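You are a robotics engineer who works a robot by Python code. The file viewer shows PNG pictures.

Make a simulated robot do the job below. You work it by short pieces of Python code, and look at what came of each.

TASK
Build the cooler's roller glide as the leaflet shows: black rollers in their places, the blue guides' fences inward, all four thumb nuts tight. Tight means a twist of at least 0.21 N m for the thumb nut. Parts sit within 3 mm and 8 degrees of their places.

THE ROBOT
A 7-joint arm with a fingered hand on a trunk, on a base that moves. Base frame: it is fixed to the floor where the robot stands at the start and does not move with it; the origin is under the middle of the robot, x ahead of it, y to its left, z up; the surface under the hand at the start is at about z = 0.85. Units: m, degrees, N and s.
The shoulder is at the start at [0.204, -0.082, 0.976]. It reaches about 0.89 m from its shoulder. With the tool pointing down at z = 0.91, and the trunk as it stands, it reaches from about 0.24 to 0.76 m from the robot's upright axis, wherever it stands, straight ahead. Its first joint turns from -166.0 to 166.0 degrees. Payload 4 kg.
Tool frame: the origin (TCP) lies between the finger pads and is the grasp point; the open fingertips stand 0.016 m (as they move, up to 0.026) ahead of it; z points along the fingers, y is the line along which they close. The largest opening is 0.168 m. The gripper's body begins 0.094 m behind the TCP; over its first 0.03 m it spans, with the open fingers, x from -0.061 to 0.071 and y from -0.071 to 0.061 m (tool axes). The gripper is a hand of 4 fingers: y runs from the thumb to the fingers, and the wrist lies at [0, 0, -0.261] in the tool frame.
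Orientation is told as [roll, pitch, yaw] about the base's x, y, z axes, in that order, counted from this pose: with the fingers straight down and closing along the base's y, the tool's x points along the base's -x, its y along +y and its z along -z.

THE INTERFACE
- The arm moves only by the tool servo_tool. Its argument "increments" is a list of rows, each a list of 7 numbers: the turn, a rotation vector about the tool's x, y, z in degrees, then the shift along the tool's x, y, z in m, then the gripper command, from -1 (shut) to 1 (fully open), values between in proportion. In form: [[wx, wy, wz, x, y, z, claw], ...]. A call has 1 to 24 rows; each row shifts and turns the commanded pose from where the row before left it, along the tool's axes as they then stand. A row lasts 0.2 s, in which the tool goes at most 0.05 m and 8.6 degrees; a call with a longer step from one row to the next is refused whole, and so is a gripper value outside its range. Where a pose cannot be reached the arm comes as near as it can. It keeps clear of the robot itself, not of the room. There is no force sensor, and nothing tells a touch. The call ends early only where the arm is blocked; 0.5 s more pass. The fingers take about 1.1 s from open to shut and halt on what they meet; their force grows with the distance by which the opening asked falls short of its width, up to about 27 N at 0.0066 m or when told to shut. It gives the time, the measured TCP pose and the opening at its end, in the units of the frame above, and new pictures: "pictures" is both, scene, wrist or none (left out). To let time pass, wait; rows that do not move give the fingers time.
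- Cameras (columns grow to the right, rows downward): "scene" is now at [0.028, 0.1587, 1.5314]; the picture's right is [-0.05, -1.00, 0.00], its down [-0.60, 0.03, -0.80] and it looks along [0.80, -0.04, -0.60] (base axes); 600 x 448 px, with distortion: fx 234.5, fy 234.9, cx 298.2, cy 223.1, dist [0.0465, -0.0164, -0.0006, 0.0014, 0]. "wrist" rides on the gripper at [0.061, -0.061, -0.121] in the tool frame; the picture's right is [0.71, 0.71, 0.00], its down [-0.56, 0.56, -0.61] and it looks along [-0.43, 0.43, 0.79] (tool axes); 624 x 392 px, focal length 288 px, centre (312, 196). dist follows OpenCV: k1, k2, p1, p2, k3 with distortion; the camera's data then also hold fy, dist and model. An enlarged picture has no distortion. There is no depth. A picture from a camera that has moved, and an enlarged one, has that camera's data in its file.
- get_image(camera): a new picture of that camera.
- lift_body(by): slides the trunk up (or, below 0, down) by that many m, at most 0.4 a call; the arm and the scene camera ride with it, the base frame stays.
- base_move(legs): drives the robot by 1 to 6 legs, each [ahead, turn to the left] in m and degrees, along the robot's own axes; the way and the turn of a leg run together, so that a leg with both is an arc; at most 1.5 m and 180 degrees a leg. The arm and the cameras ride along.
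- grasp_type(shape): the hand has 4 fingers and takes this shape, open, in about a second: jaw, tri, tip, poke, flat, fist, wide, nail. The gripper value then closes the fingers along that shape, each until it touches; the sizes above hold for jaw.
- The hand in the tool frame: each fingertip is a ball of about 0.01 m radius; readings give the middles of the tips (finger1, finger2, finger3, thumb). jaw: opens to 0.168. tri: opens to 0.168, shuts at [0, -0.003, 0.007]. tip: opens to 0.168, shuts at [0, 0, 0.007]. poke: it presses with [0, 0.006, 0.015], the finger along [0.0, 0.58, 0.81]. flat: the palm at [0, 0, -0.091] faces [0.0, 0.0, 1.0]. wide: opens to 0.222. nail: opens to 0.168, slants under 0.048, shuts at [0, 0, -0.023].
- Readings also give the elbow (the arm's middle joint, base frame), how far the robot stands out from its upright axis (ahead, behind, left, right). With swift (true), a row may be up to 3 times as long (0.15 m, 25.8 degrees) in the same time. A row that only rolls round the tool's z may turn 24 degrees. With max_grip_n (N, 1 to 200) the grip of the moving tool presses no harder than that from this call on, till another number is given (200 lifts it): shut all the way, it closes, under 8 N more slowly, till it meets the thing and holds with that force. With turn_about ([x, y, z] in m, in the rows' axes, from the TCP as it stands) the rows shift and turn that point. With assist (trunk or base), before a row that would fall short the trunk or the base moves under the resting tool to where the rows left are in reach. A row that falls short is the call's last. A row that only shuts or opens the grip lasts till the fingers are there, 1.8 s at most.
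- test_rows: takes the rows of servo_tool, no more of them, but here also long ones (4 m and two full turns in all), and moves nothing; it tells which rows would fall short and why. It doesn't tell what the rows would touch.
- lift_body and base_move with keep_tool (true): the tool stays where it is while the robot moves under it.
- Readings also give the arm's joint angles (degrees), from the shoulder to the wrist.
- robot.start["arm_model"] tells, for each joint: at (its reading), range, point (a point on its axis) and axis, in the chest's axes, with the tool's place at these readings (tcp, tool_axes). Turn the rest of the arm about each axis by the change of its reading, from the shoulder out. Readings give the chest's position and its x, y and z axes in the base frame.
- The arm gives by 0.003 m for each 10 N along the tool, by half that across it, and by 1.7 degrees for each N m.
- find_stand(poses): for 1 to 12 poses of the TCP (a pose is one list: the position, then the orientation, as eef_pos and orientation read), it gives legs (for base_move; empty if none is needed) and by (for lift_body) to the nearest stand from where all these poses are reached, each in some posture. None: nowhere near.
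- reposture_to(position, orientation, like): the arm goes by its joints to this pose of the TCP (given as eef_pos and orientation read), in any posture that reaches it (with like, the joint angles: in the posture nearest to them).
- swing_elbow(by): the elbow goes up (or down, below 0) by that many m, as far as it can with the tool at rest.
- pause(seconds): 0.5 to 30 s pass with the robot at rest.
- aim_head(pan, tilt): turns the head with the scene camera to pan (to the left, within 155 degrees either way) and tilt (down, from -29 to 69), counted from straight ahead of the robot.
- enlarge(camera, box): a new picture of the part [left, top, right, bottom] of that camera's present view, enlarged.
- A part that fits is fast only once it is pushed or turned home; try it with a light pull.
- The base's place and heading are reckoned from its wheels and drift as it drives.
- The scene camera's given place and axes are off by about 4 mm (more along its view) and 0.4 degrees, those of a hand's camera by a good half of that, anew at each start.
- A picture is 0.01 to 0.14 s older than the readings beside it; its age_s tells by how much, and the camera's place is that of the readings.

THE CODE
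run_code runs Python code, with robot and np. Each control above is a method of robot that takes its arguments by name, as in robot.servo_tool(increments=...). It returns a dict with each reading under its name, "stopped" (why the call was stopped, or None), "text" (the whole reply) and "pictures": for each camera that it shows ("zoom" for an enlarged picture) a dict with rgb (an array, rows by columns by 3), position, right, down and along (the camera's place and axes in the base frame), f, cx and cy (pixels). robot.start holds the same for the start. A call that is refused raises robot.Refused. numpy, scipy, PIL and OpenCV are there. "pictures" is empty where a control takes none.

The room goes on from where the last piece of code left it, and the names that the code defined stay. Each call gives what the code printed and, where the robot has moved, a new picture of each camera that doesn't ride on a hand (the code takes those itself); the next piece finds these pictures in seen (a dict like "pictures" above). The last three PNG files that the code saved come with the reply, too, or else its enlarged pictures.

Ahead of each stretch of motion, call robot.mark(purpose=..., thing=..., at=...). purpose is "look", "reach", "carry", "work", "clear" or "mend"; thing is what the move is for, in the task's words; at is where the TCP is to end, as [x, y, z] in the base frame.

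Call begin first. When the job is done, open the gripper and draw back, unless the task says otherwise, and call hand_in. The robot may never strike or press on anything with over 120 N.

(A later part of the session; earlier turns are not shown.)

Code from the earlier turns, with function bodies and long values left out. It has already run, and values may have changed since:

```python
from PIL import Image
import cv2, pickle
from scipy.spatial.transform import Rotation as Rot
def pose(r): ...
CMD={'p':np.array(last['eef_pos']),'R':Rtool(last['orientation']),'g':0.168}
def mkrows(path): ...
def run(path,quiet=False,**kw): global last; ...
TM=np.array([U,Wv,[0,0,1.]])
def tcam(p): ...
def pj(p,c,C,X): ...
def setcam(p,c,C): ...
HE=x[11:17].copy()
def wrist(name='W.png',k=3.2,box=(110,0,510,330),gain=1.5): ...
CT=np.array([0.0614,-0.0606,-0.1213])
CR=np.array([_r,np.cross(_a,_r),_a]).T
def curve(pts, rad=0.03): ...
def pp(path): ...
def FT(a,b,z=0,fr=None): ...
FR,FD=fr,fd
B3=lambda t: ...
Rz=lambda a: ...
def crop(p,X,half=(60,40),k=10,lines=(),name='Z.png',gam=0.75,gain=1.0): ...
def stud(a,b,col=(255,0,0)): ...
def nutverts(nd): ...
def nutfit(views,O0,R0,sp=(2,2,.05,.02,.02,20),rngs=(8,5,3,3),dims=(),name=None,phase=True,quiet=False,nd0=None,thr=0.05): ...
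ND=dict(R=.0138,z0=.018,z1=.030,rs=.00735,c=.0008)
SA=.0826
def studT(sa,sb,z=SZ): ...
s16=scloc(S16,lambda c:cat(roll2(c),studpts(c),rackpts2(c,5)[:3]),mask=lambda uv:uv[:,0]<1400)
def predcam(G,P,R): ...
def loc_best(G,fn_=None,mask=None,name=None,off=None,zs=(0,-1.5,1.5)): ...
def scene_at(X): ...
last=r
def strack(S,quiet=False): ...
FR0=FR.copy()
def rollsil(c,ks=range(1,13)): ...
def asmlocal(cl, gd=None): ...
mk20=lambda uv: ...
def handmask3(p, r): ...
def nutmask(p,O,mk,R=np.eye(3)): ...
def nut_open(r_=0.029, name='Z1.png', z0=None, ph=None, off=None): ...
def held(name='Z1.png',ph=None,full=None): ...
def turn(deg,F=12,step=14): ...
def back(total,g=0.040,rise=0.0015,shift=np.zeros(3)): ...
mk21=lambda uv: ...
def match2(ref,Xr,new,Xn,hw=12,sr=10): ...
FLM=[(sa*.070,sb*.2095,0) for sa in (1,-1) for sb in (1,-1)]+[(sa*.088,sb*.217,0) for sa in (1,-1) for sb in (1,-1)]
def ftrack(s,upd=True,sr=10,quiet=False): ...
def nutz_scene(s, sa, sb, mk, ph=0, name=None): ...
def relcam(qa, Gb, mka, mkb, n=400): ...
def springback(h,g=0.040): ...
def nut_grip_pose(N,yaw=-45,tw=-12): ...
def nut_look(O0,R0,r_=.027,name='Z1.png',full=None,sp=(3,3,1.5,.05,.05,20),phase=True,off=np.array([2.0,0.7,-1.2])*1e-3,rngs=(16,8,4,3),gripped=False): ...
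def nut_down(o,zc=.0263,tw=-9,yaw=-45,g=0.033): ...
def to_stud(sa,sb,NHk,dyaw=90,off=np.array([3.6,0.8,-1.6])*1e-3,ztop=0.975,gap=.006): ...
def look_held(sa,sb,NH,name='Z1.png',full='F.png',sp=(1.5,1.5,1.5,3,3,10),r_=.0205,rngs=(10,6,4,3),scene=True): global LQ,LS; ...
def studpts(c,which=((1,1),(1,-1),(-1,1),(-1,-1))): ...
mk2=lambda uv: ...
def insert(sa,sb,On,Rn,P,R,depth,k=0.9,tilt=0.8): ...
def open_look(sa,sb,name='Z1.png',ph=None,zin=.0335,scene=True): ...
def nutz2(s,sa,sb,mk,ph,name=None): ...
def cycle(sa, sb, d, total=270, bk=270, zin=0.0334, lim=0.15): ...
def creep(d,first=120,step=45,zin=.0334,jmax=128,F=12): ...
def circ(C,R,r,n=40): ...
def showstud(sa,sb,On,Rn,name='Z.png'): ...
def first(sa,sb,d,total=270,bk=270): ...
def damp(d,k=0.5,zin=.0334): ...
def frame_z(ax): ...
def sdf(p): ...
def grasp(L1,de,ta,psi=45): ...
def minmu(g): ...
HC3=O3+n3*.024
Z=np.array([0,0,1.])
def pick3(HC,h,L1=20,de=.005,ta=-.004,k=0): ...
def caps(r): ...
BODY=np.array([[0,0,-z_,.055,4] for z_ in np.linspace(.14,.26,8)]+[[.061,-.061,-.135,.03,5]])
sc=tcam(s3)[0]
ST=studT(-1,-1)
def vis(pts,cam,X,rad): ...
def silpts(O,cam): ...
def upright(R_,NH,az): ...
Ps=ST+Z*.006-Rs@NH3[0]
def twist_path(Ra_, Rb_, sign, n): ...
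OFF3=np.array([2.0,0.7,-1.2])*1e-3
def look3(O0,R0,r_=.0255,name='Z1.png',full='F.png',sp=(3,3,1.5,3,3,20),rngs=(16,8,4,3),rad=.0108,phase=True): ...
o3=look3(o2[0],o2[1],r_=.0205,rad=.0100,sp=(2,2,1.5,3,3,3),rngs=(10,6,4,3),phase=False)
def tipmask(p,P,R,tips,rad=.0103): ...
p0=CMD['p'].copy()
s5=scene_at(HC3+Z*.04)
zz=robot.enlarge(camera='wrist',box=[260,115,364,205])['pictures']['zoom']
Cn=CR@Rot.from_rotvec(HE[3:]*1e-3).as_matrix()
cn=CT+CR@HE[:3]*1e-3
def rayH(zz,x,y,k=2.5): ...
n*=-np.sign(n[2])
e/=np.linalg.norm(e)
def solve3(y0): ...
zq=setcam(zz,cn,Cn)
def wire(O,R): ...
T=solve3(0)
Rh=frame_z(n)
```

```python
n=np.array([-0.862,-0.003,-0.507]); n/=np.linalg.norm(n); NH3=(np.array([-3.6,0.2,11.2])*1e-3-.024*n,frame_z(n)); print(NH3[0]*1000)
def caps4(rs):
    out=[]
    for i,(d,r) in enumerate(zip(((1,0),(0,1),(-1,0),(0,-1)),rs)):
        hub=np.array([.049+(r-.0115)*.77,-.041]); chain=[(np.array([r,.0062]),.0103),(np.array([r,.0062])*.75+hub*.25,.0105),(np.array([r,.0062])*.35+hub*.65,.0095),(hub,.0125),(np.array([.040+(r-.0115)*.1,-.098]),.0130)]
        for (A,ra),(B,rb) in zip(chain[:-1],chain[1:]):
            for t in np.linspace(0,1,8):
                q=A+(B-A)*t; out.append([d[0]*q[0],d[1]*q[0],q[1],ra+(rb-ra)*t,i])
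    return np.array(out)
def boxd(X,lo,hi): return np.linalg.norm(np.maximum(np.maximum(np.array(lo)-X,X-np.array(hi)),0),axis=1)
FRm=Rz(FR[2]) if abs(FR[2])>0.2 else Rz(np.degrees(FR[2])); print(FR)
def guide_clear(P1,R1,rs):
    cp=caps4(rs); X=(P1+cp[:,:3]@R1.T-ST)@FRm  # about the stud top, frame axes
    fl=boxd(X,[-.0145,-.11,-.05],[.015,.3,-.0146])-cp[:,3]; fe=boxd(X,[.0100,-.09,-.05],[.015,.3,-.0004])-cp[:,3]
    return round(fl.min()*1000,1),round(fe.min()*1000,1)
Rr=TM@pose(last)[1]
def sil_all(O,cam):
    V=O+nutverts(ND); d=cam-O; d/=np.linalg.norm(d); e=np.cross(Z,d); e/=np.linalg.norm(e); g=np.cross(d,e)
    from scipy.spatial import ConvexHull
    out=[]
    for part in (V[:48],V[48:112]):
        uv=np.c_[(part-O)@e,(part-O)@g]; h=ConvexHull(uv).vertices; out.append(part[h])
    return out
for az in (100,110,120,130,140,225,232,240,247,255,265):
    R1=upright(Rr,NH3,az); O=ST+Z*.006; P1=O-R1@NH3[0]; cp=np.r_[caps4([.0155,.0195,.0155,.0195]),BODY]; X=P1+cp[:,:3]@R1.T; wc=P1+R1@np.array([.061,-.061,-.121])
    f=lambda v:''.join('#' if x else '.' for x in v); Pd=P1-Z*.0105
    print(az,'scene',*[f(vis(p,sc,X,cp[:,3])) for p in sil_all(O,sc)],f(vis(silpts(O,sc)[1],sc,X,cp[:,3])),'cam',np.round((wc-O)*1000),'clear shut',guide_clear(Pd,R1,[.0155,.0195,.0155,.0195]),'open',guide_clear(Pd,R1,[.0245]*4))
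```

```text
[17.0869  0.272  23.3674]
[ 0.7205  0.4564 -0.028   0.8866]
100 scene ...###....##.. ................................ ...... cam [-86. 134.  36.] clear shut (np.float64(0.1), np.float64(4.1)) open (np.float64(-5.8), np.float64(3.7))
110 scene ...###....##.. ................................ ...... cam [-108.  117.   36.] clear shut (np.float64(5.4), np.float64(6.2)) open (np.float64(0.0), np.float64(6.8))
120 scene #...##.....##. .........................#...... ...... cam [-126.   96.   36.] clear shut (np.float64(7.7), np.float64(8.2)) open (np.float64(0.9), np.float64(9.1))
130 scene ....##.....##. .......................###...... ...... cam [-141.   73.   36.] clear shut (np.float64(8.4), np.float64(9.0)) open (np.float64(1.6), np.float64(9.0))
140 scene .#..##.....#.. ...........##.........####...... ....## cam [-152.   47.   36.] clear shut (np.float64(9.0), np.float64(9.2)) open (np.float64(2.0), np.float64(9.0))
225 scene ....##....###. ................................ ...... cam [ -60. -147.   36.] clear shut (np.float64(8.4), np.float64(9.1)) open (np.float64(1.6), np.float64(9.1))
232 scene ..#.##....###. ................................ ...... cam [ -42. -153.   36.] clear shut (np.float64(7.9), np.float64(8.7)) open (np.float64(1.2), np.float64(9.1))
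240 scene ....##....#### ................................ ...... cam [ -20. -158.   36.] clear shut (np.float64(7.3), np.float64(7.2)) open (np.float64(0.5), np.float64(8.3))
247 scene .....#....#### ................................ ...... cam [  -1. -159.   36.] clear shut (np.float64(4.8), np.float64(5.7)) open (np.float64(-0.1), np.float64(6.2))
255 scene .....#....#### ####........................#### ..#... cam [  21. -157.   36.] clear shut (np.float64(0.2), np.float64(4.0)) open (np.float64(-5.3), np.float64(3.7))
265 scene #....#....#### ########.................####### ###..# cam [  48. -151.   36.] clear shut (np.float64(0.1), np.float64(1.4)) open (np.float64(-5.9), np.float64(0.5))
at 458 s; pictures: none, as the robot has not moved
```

```python
Rc=TM@CMD['R']; Rs=upright(Rc,NH3,238); Ps=ST+Z*.010-Rs@NH3[0]; OFF4=np.array([1.5,0.8,-1.2])*1e-3
f=twist_path(Rc,Rs,-1,0); N=28
c0=CMD['p'].copy(); tg=B3(Ps-OFF4); a=c0.copy(); a[2]=.975; b=tg.copy(); b[2]=.975
c=curve([c0,a,b,tg],0.025); s=np.r_[0,np.cumsum(np.linalg.norm(np.diff(c,axis=0),axis=1))]
path=[]
for i in range(1,N+1):
    x=i/N; e_=0.5*x+0.5*(x*x*(3-2*x)); e_=np.interp(x,[0,.05,.15,.75,.88,.95,1],[0,.015,.11,.86,.962,.99,1]); p=np.array([np.interp(e_*s[-1],s,c[:,k]) for k in range(3)])
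    path.append((p,TM.T@f(min(1,max(0,(i-.5)/(N-3.2)))),0.020))
rows=np.array(mkrows(path)); print(np.linalg.norm(rows[:,:3],axis=1).max(),np.linalg.norm(rows[:,3:6],axis=1).max()); pp(path)
t=robot.test_rows(increments=mkrows(path[1::2]+[(tg-[0,0,.016],TM.T@Rs,.02)])); print(t['text'][:300])
low=min(((TM@p_+caps4([.0155,.0195,.0155,.0195])[:,:3]@(TM@R_).T)[:,2]).min() for p_,R_,g in path[3:-3]); print(low)
```

```text
swing 41.9 roll -189.1
7.8082377682929645 0.020017086970116206
28 rows
[[663. 663. 663. 663. 661. 659. 657. 655. 654. 652. 650. 648. 646. 644. 642. 640. 639. 637. 635. 633. 631. 630. 629. 628. 627. 627. 627. 627.]
 [-48. -48. -48. -41. -23.  -3.  17.  37.  57.  77.  97. 116. 136. 156. 176. 196. 216. 236. 256. 276. 296. 308. 321. 331. 335. 336. 336. 336.]
 [931. 942. 957. 970. 975. 975. 975. 975. 975. 975. 975. 975. 975. 975. 975. 975. 975. 975. 975. 975. 975. 975. 974. 967. 958. 951. 946. 943.]]
every row is in reach
fingertips at the last pose, as now bent (base frame): [[0.669, 0.231, 0.913], [0.661, 0.251, 0.925], [0.679, 0.243, 0.939], [0.689, 0.226, 0.925]]
0.9343051262100787
at 458 s; pictures: scene
```

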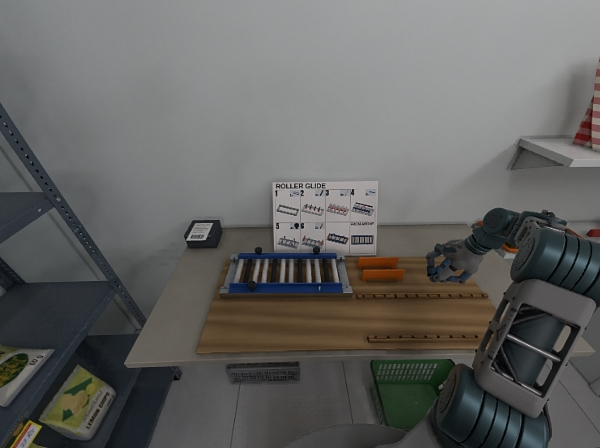

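```python
print(last['elbow'])
r=run(path[:22],quiet=True,max_grip_n=12); print(r['elbow'],r['joint angles'])
r=run(path[22:],max_grip_n=12); print(r['elbow'])
G=wrist(None,box=(0,0,624,330)); P0,R0=TM@CMD['p']+OFF4,TM@pose(last)[1]; q0=predcam(G,P0,R0)
Image.fromarray(np.clip(G['rgb']*1.2,0,255).astype(np.uint8)).save('F.png')
s6=scene_at(ST+Z*.02); Image.fromarray(cv2.resize(s6['rgb'][120:330,170:430],None,fx=5,fy=5,interpolation=cv2.INTER_CUBIC)).save('Z2.png')
```

```text
[0.3769, -0.0348, 1.2652]
[0.3207, 0.051, 1.3006] [79.4, -72.2, 14.8, 123.2, -46.5, 7.0, -107.2]
t 464.6 uwz [627.1 336.6 943.5] rot(u,w,z) [ 54.98 -27.49  72.19] err mm [-0.3  0.6  0.3] deg [-0.08  0.13 -0.47] open 0.0247 stop None
   q [83.0, -78.5, 24.2, 123.9, -49.1, -5.0, -138.3] tips [[0.0135, -0.0002, 0.003], [0.0006, 0.0179, 0.0058], [-0.0148, 0.0006, 0.0032], [-0.0005, -0.0182, 0.0044]] chest z 1.0545
[0.3497, 0.0491, 1.2784]
at 465 s; pictures: scene, F.png, Z2.png
```

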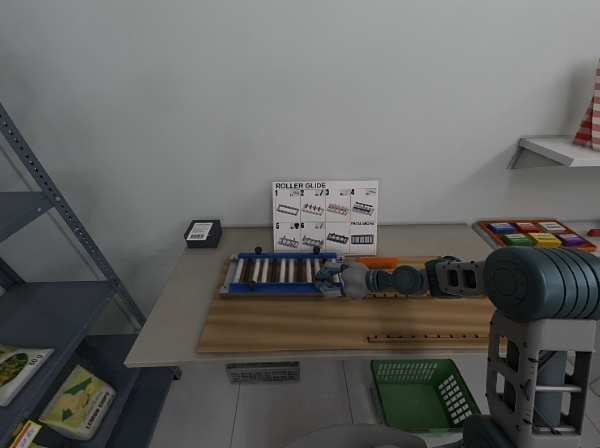

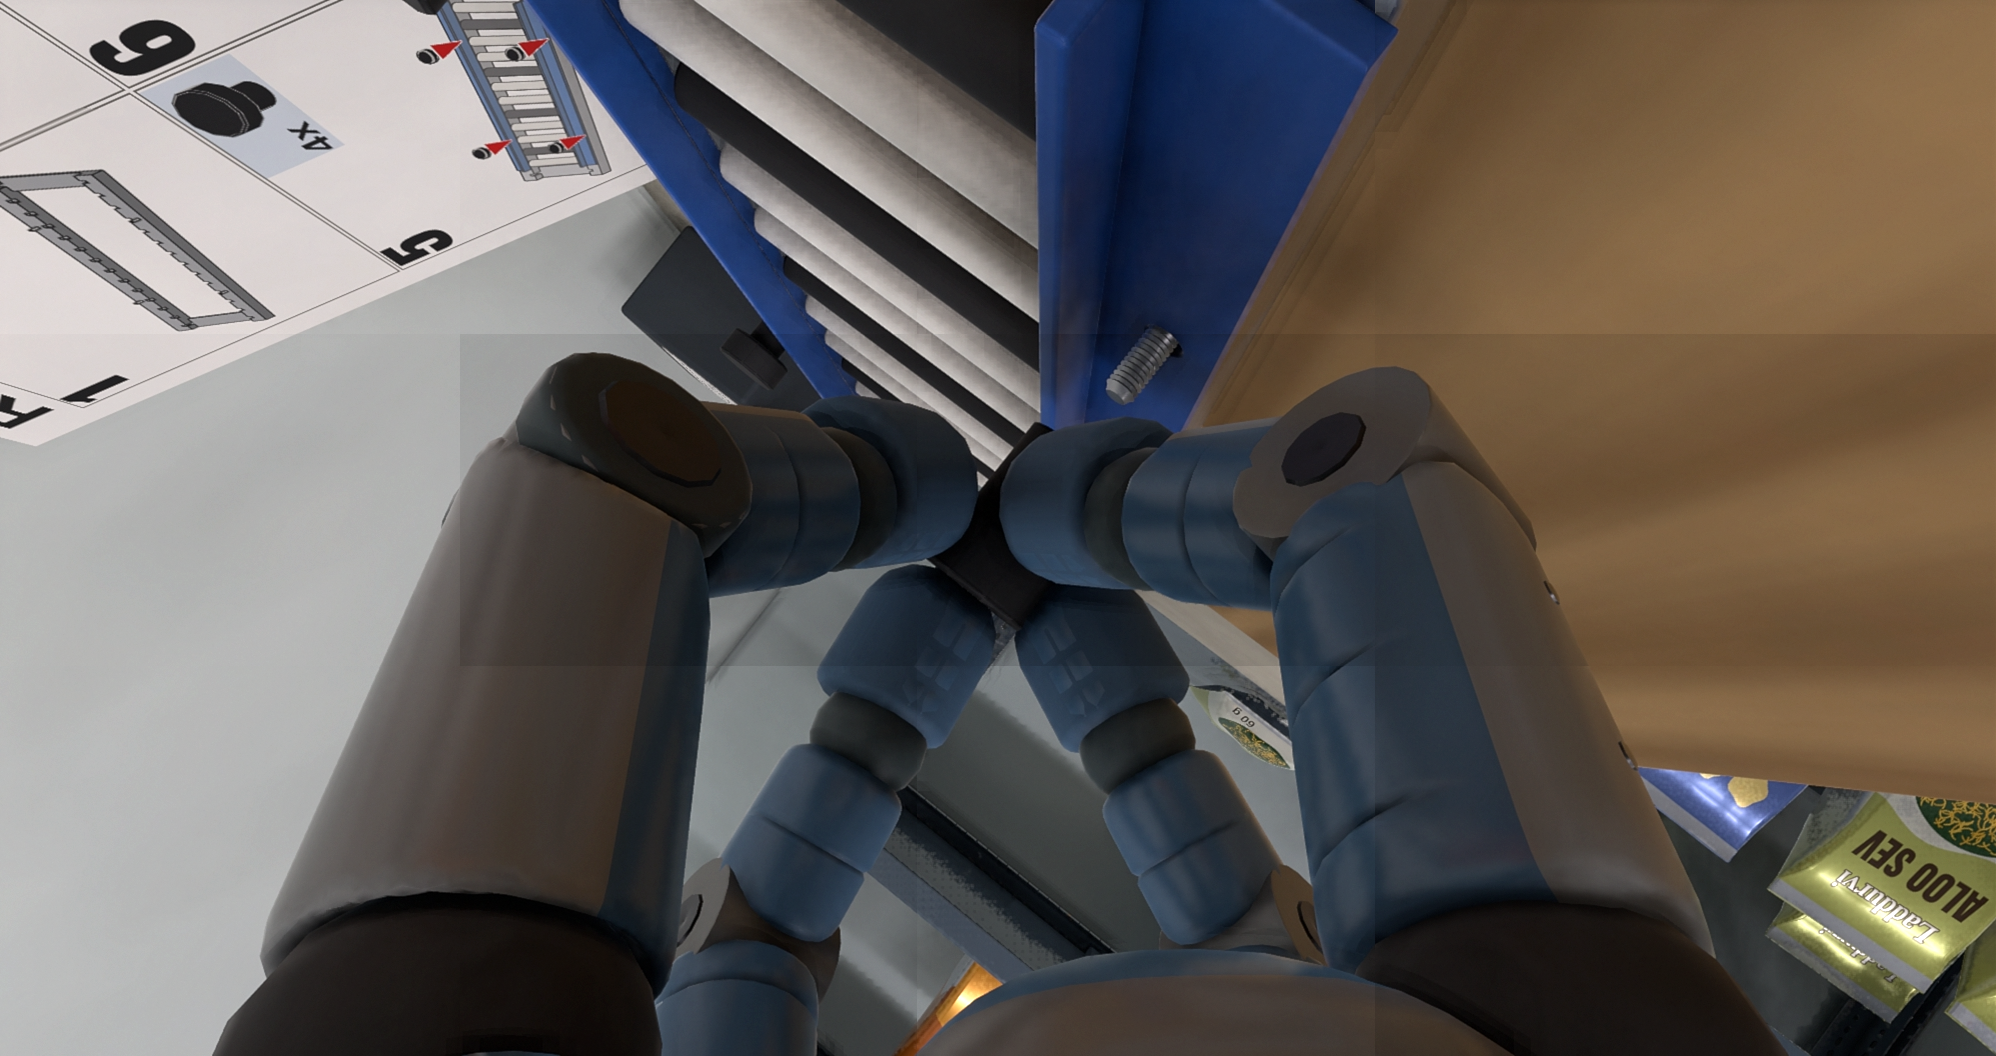

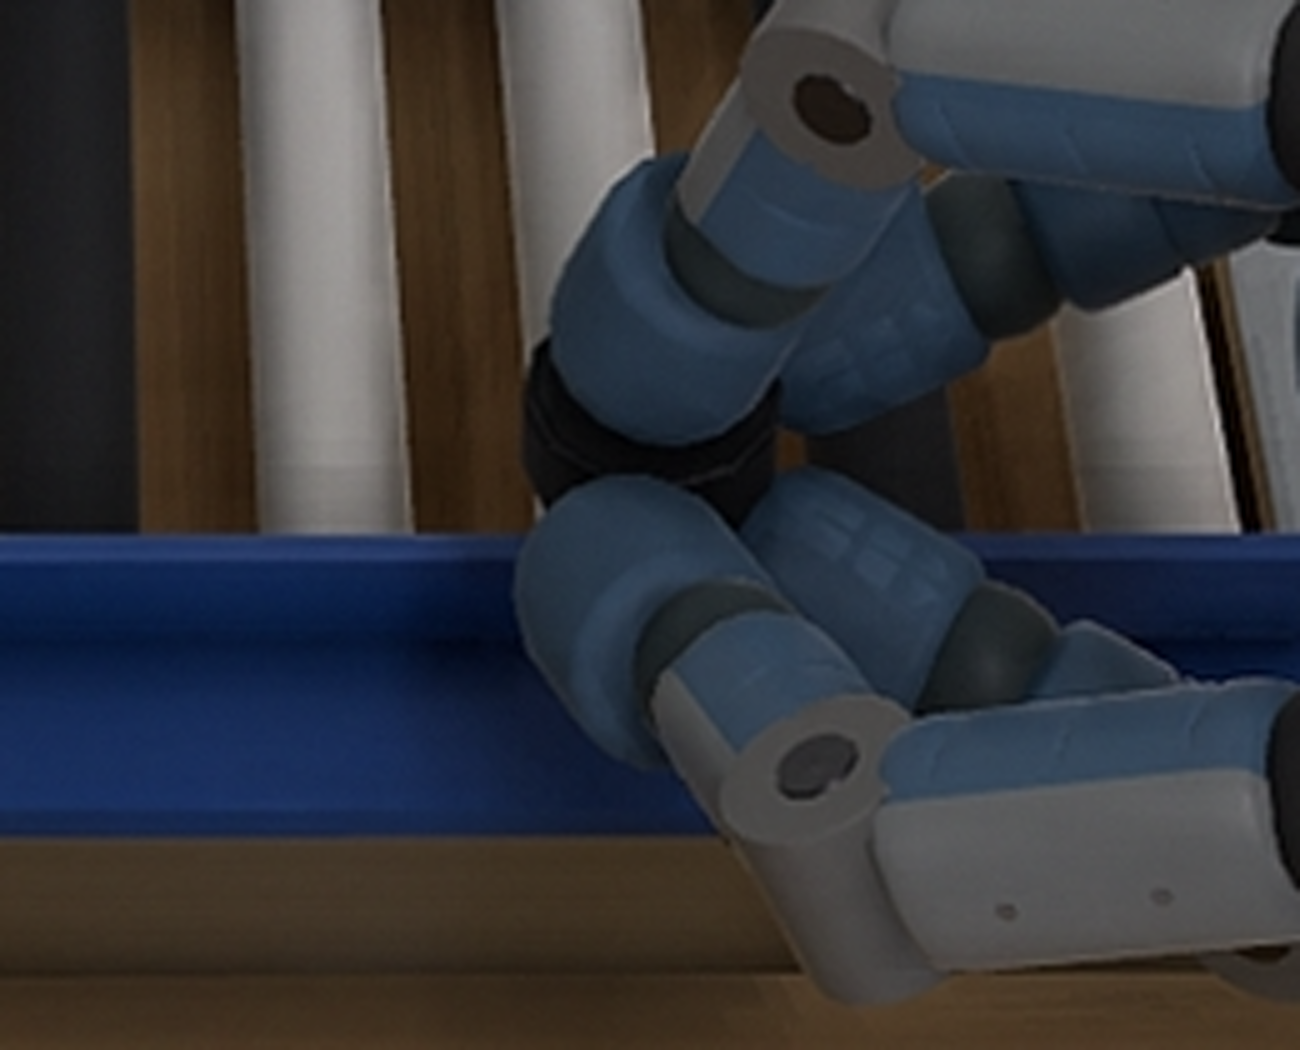

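```python
q,P,R=loc_best(G,mask=nutmask(q0,P0+R0@NH3[0],handmask3(G,.0185),R0@NH3[1]),name='F.png',off=OFF4)
zz=robot.enlarge(camera='wrist',box=[270,95,394,205])['pictures']['zoom']; print(zz['f'])
zq=setcam(zz,*tcam(q))
On=P+R@NH3[0]; Rn=R@NH3[1]; print('stem end - stud top',np.round((On-ST)*1000,2),Rn[:,2])
crop(zq,ST+Z*.012,half=(130,165),k=4,lines=wire(On,Rn)+stud(-SA,-.1121),name='Z1.png',gam=.5);
```

```text
locate: corr [ 0.91 -1.02  1.85 -1.96 -1.67  1.08] inl 196 / 277  TCP [629.61 335.8  943.55] rot [ 54.93 -27.5   72.32]  -cmd [ 2.27 -0.22  0.4 ]
1024.6
stem end - stud top [ 0.82 -1.15 11.56] [0.0006 0.0033 1.    ]
at 465 s; pictures: F.png, Z1.png
```

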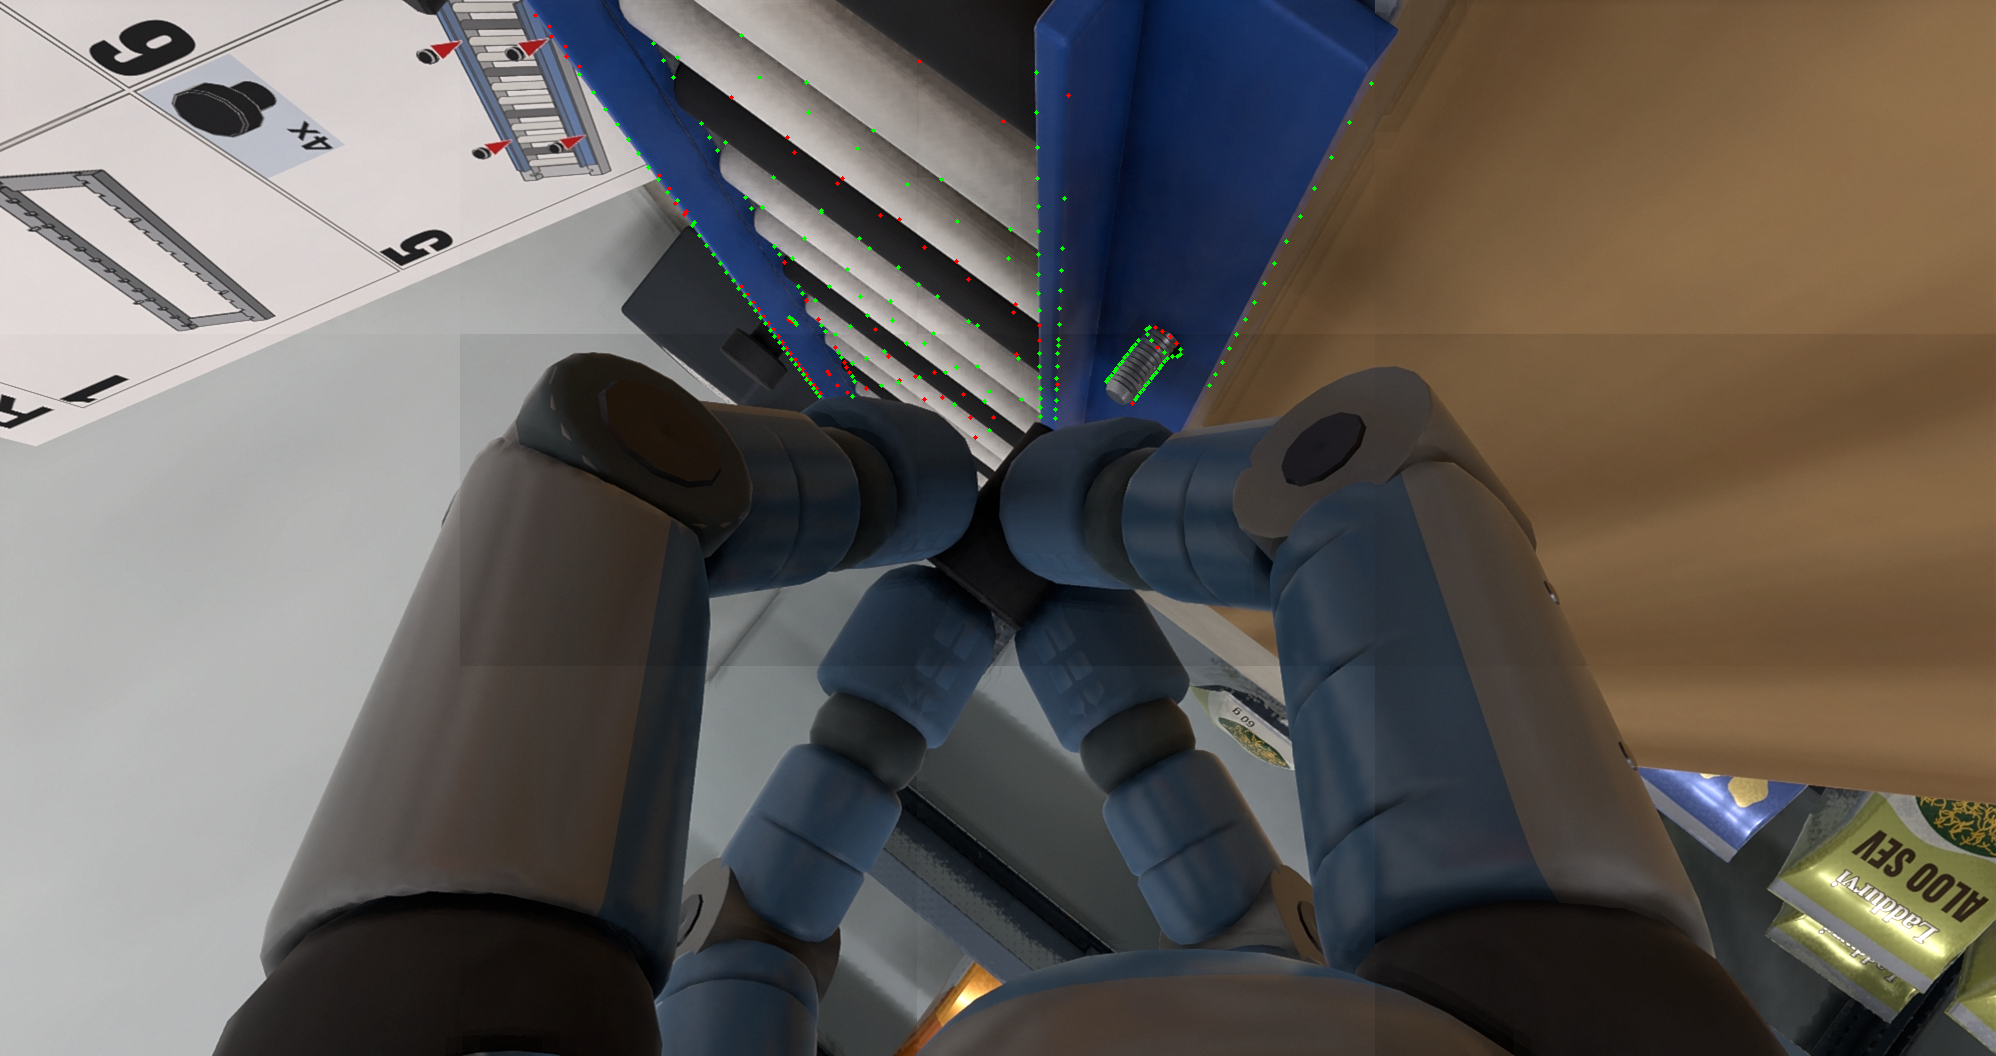

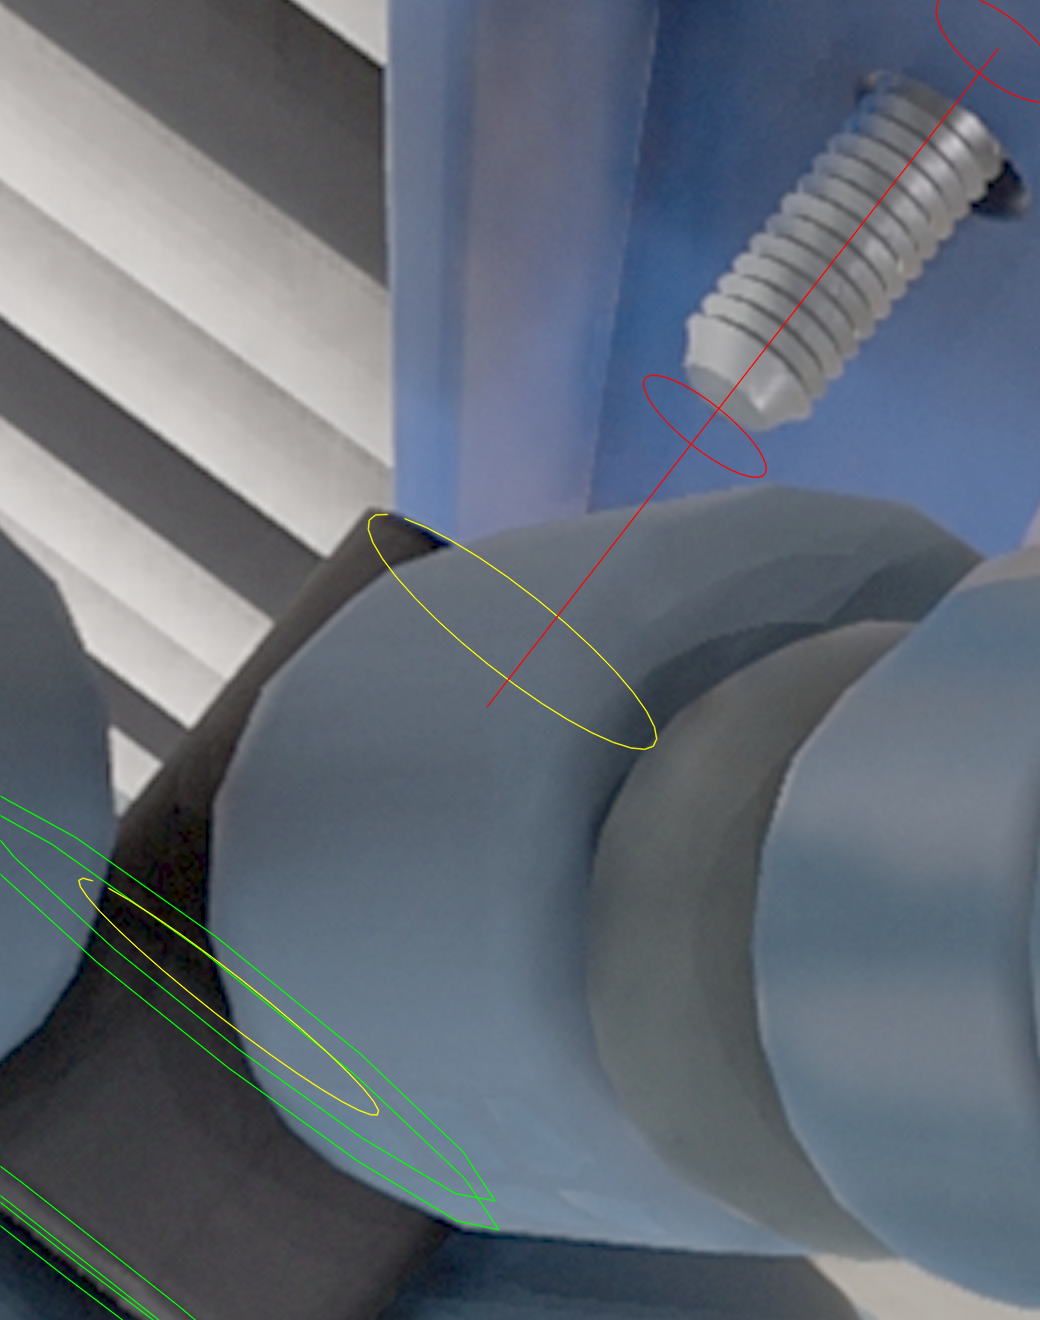

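```python
def nudged(X):
    s=scene_at(X); D=[]
    for l in FLM:
        a_,v=match2(s16,FT(*l,fr=FR0),s,FT(*l),hw=13,sr=8)
        if a_ is not None and v>0.85: D.append(a_-pj(s,*tcam(s),FT(*l))); print(l,np.round(D[-1],2),round(v,2))
    if D: dd=np.median(D,axis=0); s['cx']+=dd[0]; s['cy']+=dd[1]
    return s
s6=nudged(ST+np.array([0,.04,.01]))
mk6=tipmask(s6,P,R,last['fingertips'])
O6,R6=nutfit([(s6,mk6)],On,Rn,sp=(.3,2,.3,.3,.3,20),name='Z2.png',thr=.04,rngs=(8,6,4,3),phase=True)
print(np.round((O6-ST)*1000,2))
rl=[([FT(-.06,b_+s_*RR,zr),FT(.06,b_+s_*RR,zr)],(255,0,0)) for b_ in () for s_ in (-1,1)]
crop(s6,On+Z*.02,half=(75,50),k=10,lines=wire(O6,R6)[:4],name='Z1.png',gam=.5);
print(FLM)
```

```text
(0.07, -0.2095, 0) [-0.72  0.31] 0.99
nut: O [635.65 347.64 917.  ] axis [0.001 0.004 1.   ] shift [ 0.08  2.13  0.06 -0.04  0.04  5.17] sd [0.27 0.23 0.28 0.3  0.3  4.03] inl [(17, 18)] sc 0.42
[ 0.9   0.98 11.63]
[(0.07, 0.2095, 0), (0.07, -0.2095, 0), (-0.07, 0.2095, 0), (-0.07, -0.2095, 0), (0.088, 0.217, 0), (0.088, -0.217, 0), (-0.088, 0.217, 0), (-0.088, -0.217, 0)]
at 465 s; pictures: Z2.png, Z1.png
```

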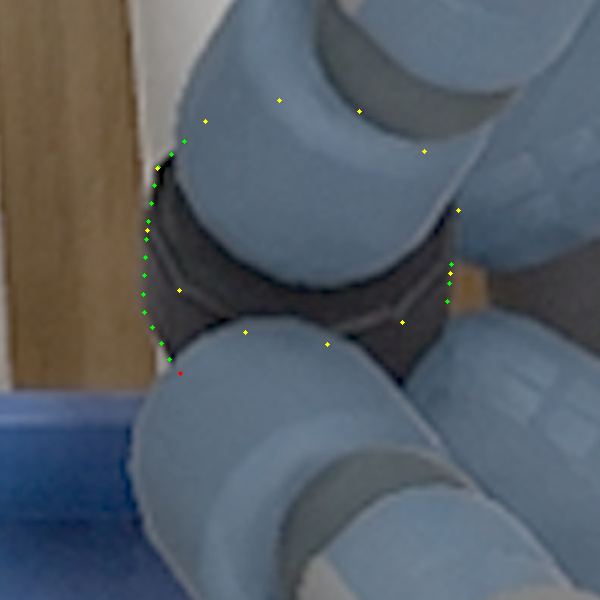

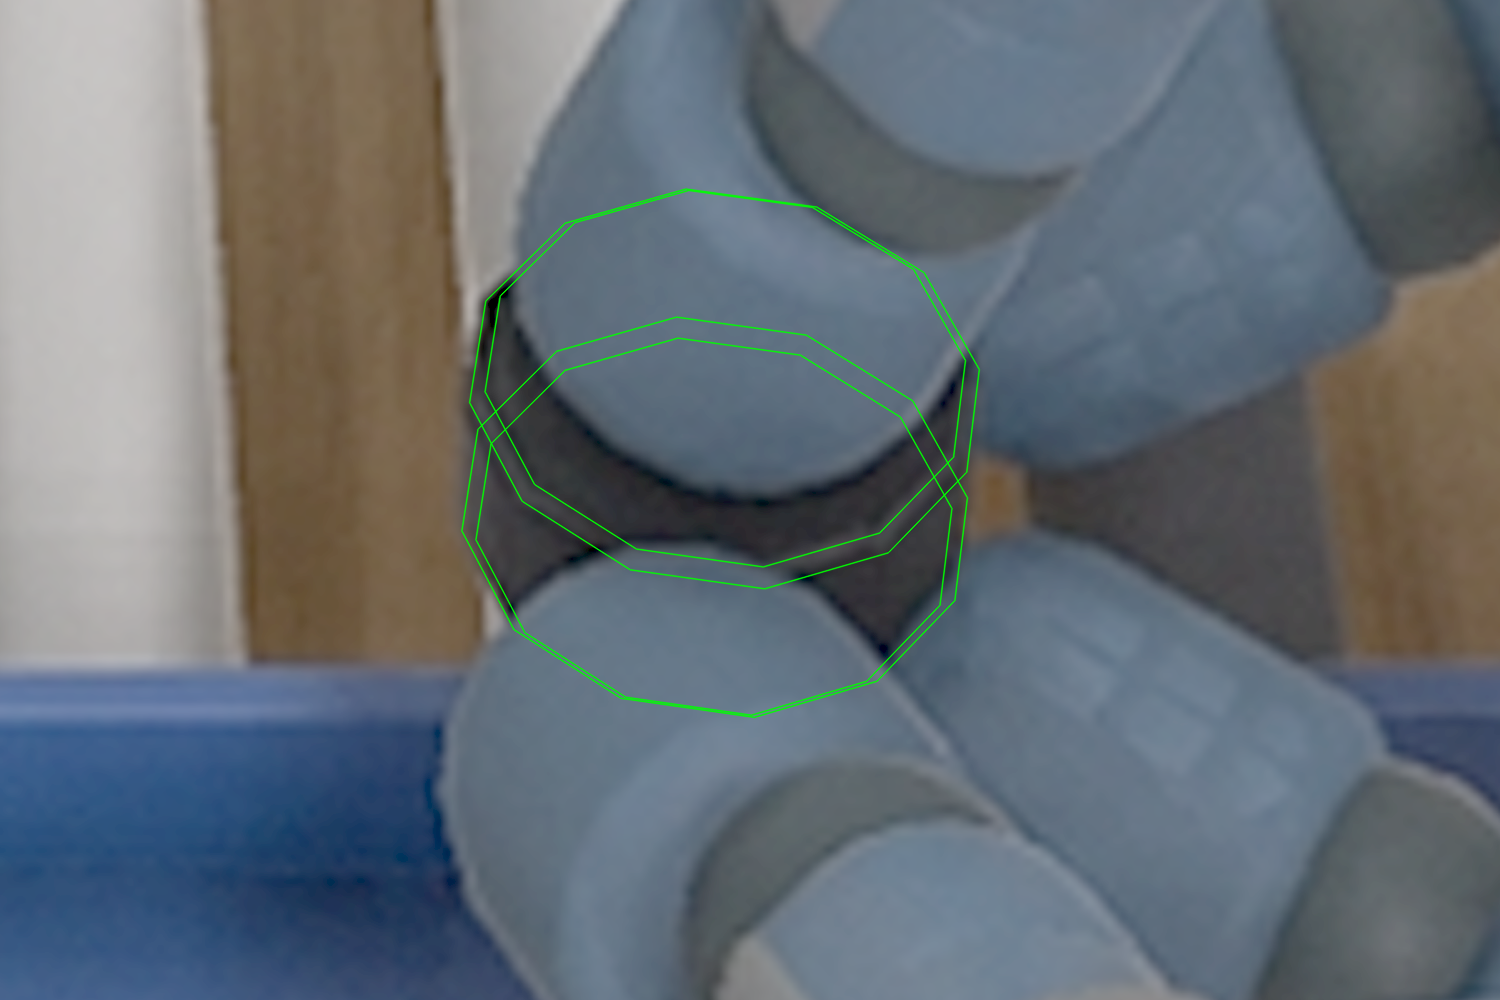

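```python
NH3b=(NH3[0]+ (R.T@np.array([.00045,.0011,-.0002])),NH3[1])
p0=CMD['p'].copy(); lat=B3(np.array([-1.35,-1.0,0])*1e-3)
r=run([(p0+lat*min(1,k*.5)-[0,0,z_],CMD['R'],0.020) for k,z_ in enumerate((.0015,.004,.007,.0092,.0103),1)],max_grip_n=12)
def look4(NH,off):
    global LQ,LS
    G=wrist(None,box=(0,0,624,330)); P0,R0=TM@CMD['p']+off,TM@pose(last)[1]; q0=predcam(G,P0,R0)
    q,P,R=loc_best(G,mask=nutmask(q0,P0+R0@NH[0],handmask3(G,.0185),R0@NH[1]),off=off,zs=(0,-1,1))
    zz=robot.enlarge(camera='wrist',box=[270,95,394,205])['pictures']['zoom']; zq=setcam(zz,*tcam(q)); LQ=zq
    On=P+R@NH[0]; Rn=R@NH[1]; print('wrist: stem end - stud top',np.round((On-ST)*1000,2),np.round(Rn[:,2],3))
    crop(zq,On+Z*.009,half=(150,165),k=4,lines=wire(On,Rn)+stud(-SA,-.1121),name='Z1.png',gam=.5)
    s=nudged(ST+np.array([0,.04,.01])); LS=s
    O6,R6_=nutfit([(s,tipmask(s,P,R,last['fingertips']))],On,Rot.from_rotvec(np.cross(Z,Rn[:,2])).as_matrix()@Rz(PH6),sp=(.3,2,.3,.3,.3,4),name='Z2.png',thr=.04,rngs=(8,6,4,3),phase=False)
    print('scene: stem end - stud top',np.round((O6-ST)*1000,2)); return On,Rn,P,R,O6
PH6=np.degrees(np.arctan2(R6[1,0],R6[0,0]))
On,Rn,P,R,O6=look4(NH3b,np.array([2.3,0.8,0.2])*1e-3)
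```

```text
t 466.1 uwz [625.6 336.2 933.2] rot(u,w,z) [ 54.98 -27.49  72.19] err mm [-0.4  1.2  0.3] deg [-0.08  0.13 -0.47] open 0.0247 stop None
   q [83.2, -78.5, 25.9, 124.3, -49.3, -6.2, -139.9] tips [[0.0135, -0.0002, 0.003], [0.0006, 0.0179, 0.0058], [-0.0148, 0.0006, 0.0032], [-0.0005, -0.0182, 0.0044]] chest z 1.0545
locate: corr [ 0.1   0.65  0.66 -1.31  0.98 -0.24] inl 161 / 230  TCP [628.42 336.45 933.5 ] rot [ 54.88 -27.47  72.13]  -cmd [2.43 1.44 0.65]
wrist: stem end - stud top [0.03 0.61 1.3 ] [0.003 0.003 1.   ]
(0.07, -0.2095, 0) [-0.68  0.36] 0.99
nut: O [634.89 346.82 906.77] axis [0.004 0.003 1.   ] shift [ 0.11 -0.45  0.09 -0.    0.05 -0.57] sd [0.28 0.24 0.29 0.3  0.3  3.01] inl [(14, 15)] sc 0.54
scene: stem end - stud top [0.14 0.16 1.4 ]
at 466 s; pictures: scene, Z1.png, Z2.png
```

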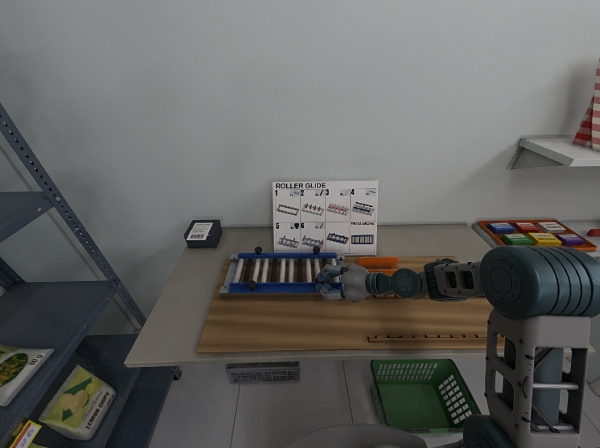

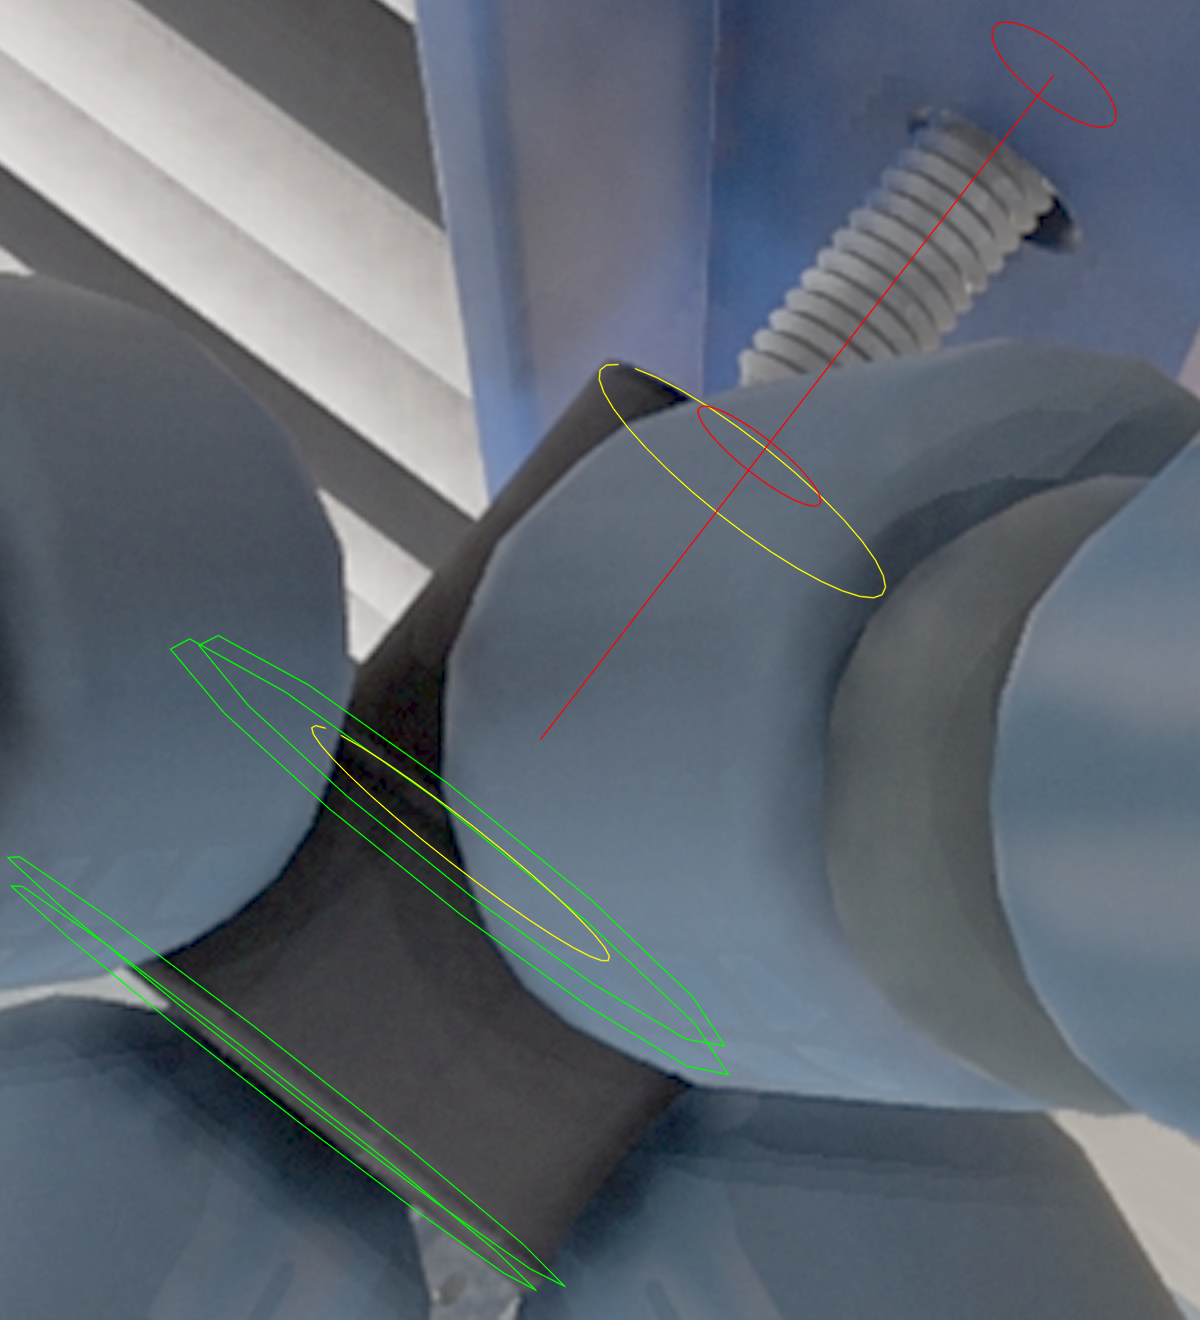

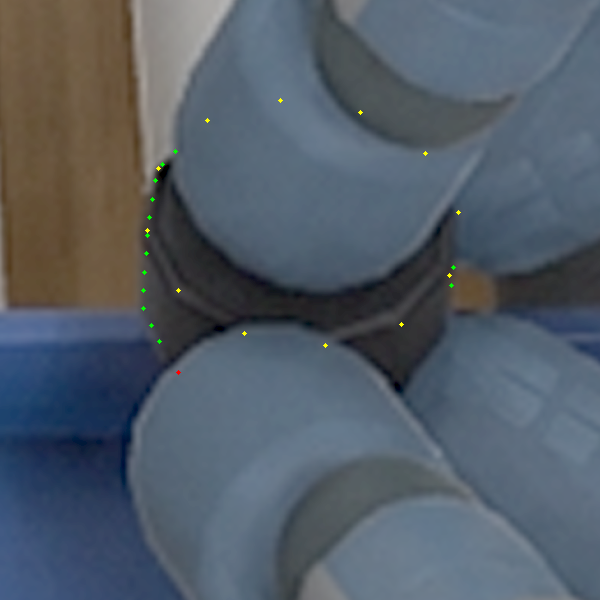

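```python
p0=CMD['p'].copy(); lat=B3(np.array([-0.2,-0.15,0])*1e-3)
r=run([(p0+lat-[0,0,z_],CMD['R'],0.020) for z_ in (.0012,.0027,.0042,.0057,.0071)],max_grip_n=12)
On,Rn,P,R,O6=look4(NH3b,np.array([2.4,1.2,0.6])*1e-3)
```

```text
t 467.6 uwz [625.  336.6 926.5] rot(u,w,z) [ 54.98 -27.49  72.19] err mm [-0.8  1.8  0.7] deg [-0.08  0.13 -0.47] open 0.0247 stop None
   q [83.3, -78.4, 27.3, 124.4, -49.5, -7.1, -141.2] tips [[0.0135, -0.0002, 0.003], [0.0006, 0.0179, 0.0058], [-0.0148, 0.0006, 0.0032], [-0.0005, -0.0182, 0.0044]] chest z 1.0545
locate: corr [-0.16 -0.28  0.93 -1.53  0.79 -1.21] inl 119 / 187  TCP [628.2  335.75 926.04] rot [ 54.85 -27.52  72.11]  -cmd [2.41 0.88 0.29]
wrist: stem end - stud top [-0.18 -0.1  -6.16] [0.003 0.003 1.   ]
(0.07, -0.2095, 0) [-0.63  0.29] 0.99
nut: O [634.65 346.26 899.29] axis [0.004 0.003 1.   ] shift [ 0.09 -0.3   0.07 -0.01  0.04 -1.51] sd [0.28 0.26 0.29 0.3  0.3  3.15] inl [(10, 15)] sc 0.86
scene: stem end - stud top [-0.09 -0.4  -6.09]
at 468 s; pictures: scene, Z1.png, Z2.png
```

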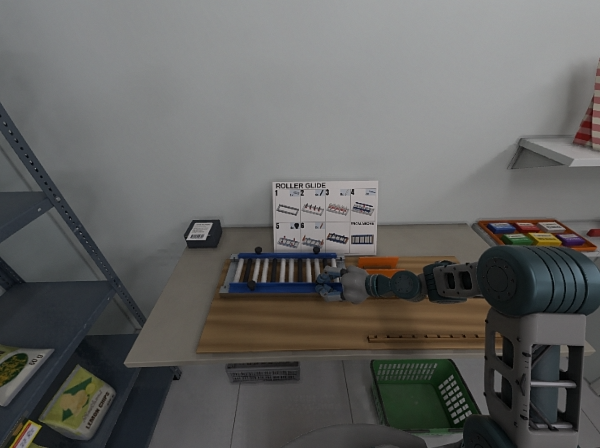

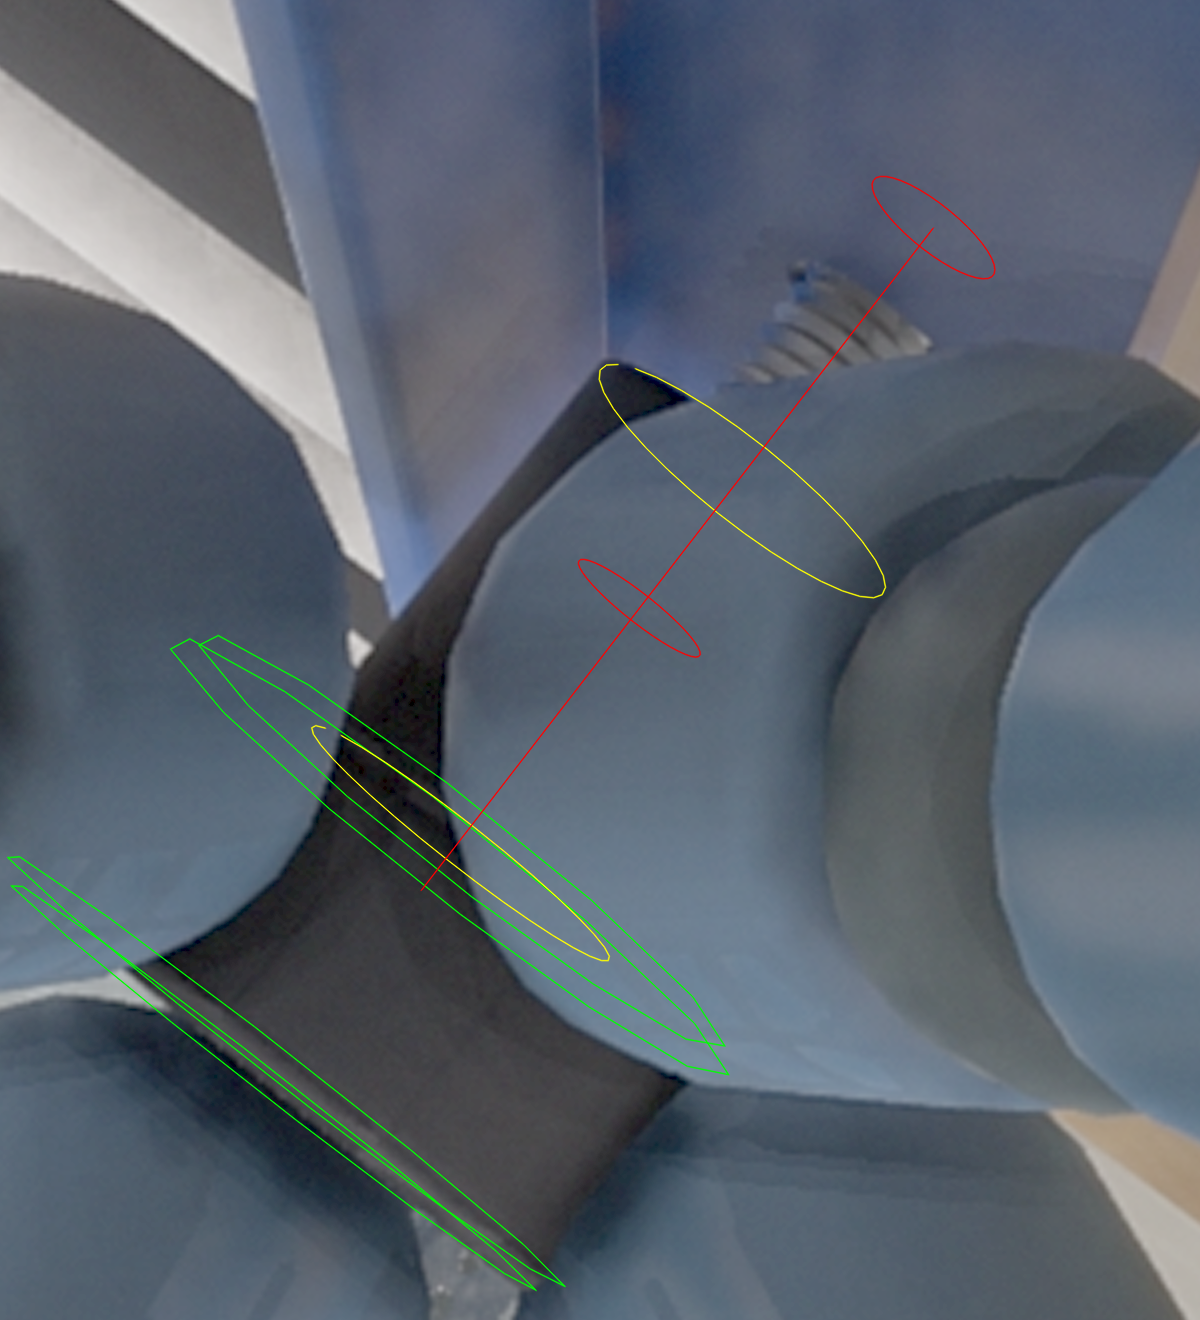

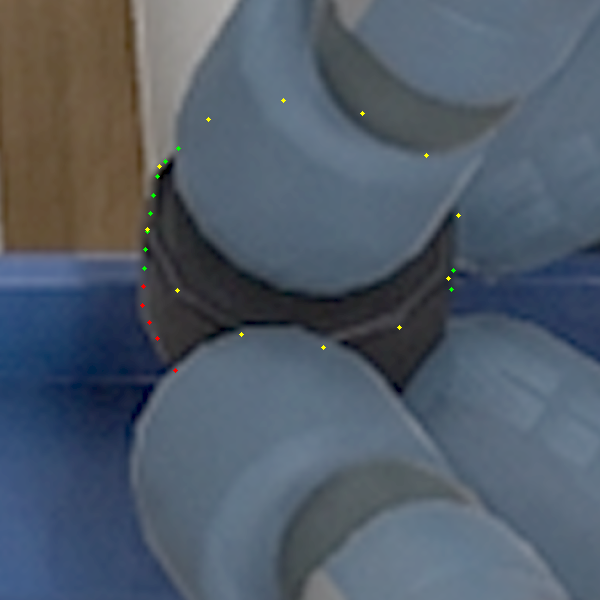

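```python
r=run([(CMD['p'],CMD['R'],0.029)]*2,max_grip_n=12)
zz=robot.enlarge(camera='wrist',box=[270,95,394,205])['pictures']['zoom']; zq=setcam(zz,*tcam(LQ))
N4=studT(-1,-1,.0085); R4=Rz(PH6-2)
crop(zq,On+Z*.009,half=(150,165),k=4,lines=wire(N4,R4)+stud(-SA,-.1121),name='Z1.png',gam=.5); print(PH6)
```

```text
t 468.5 uwz [625.1 336.5 926.5] rot(u,w,z) [ 54.98 -27.49  72.19] err mm [-0.7  1.7  0.7] deg [-0.08  0.13 -0.47] open 0.0288 stop None
   q [83.3, -78.4, 27.3, 124.4, -49.5, -7.1, -141.1] tips [[0.0167, -0.0002, 0.0031], [0.0002, 0.0205, 0.0047], [-0.0171, 0.0003, 0.003], [-0.0004, -0.0213, 0.0055]] chest z 1.0545
-27.241106586120825
at 469 s; pictures: scene, Z1.png
```

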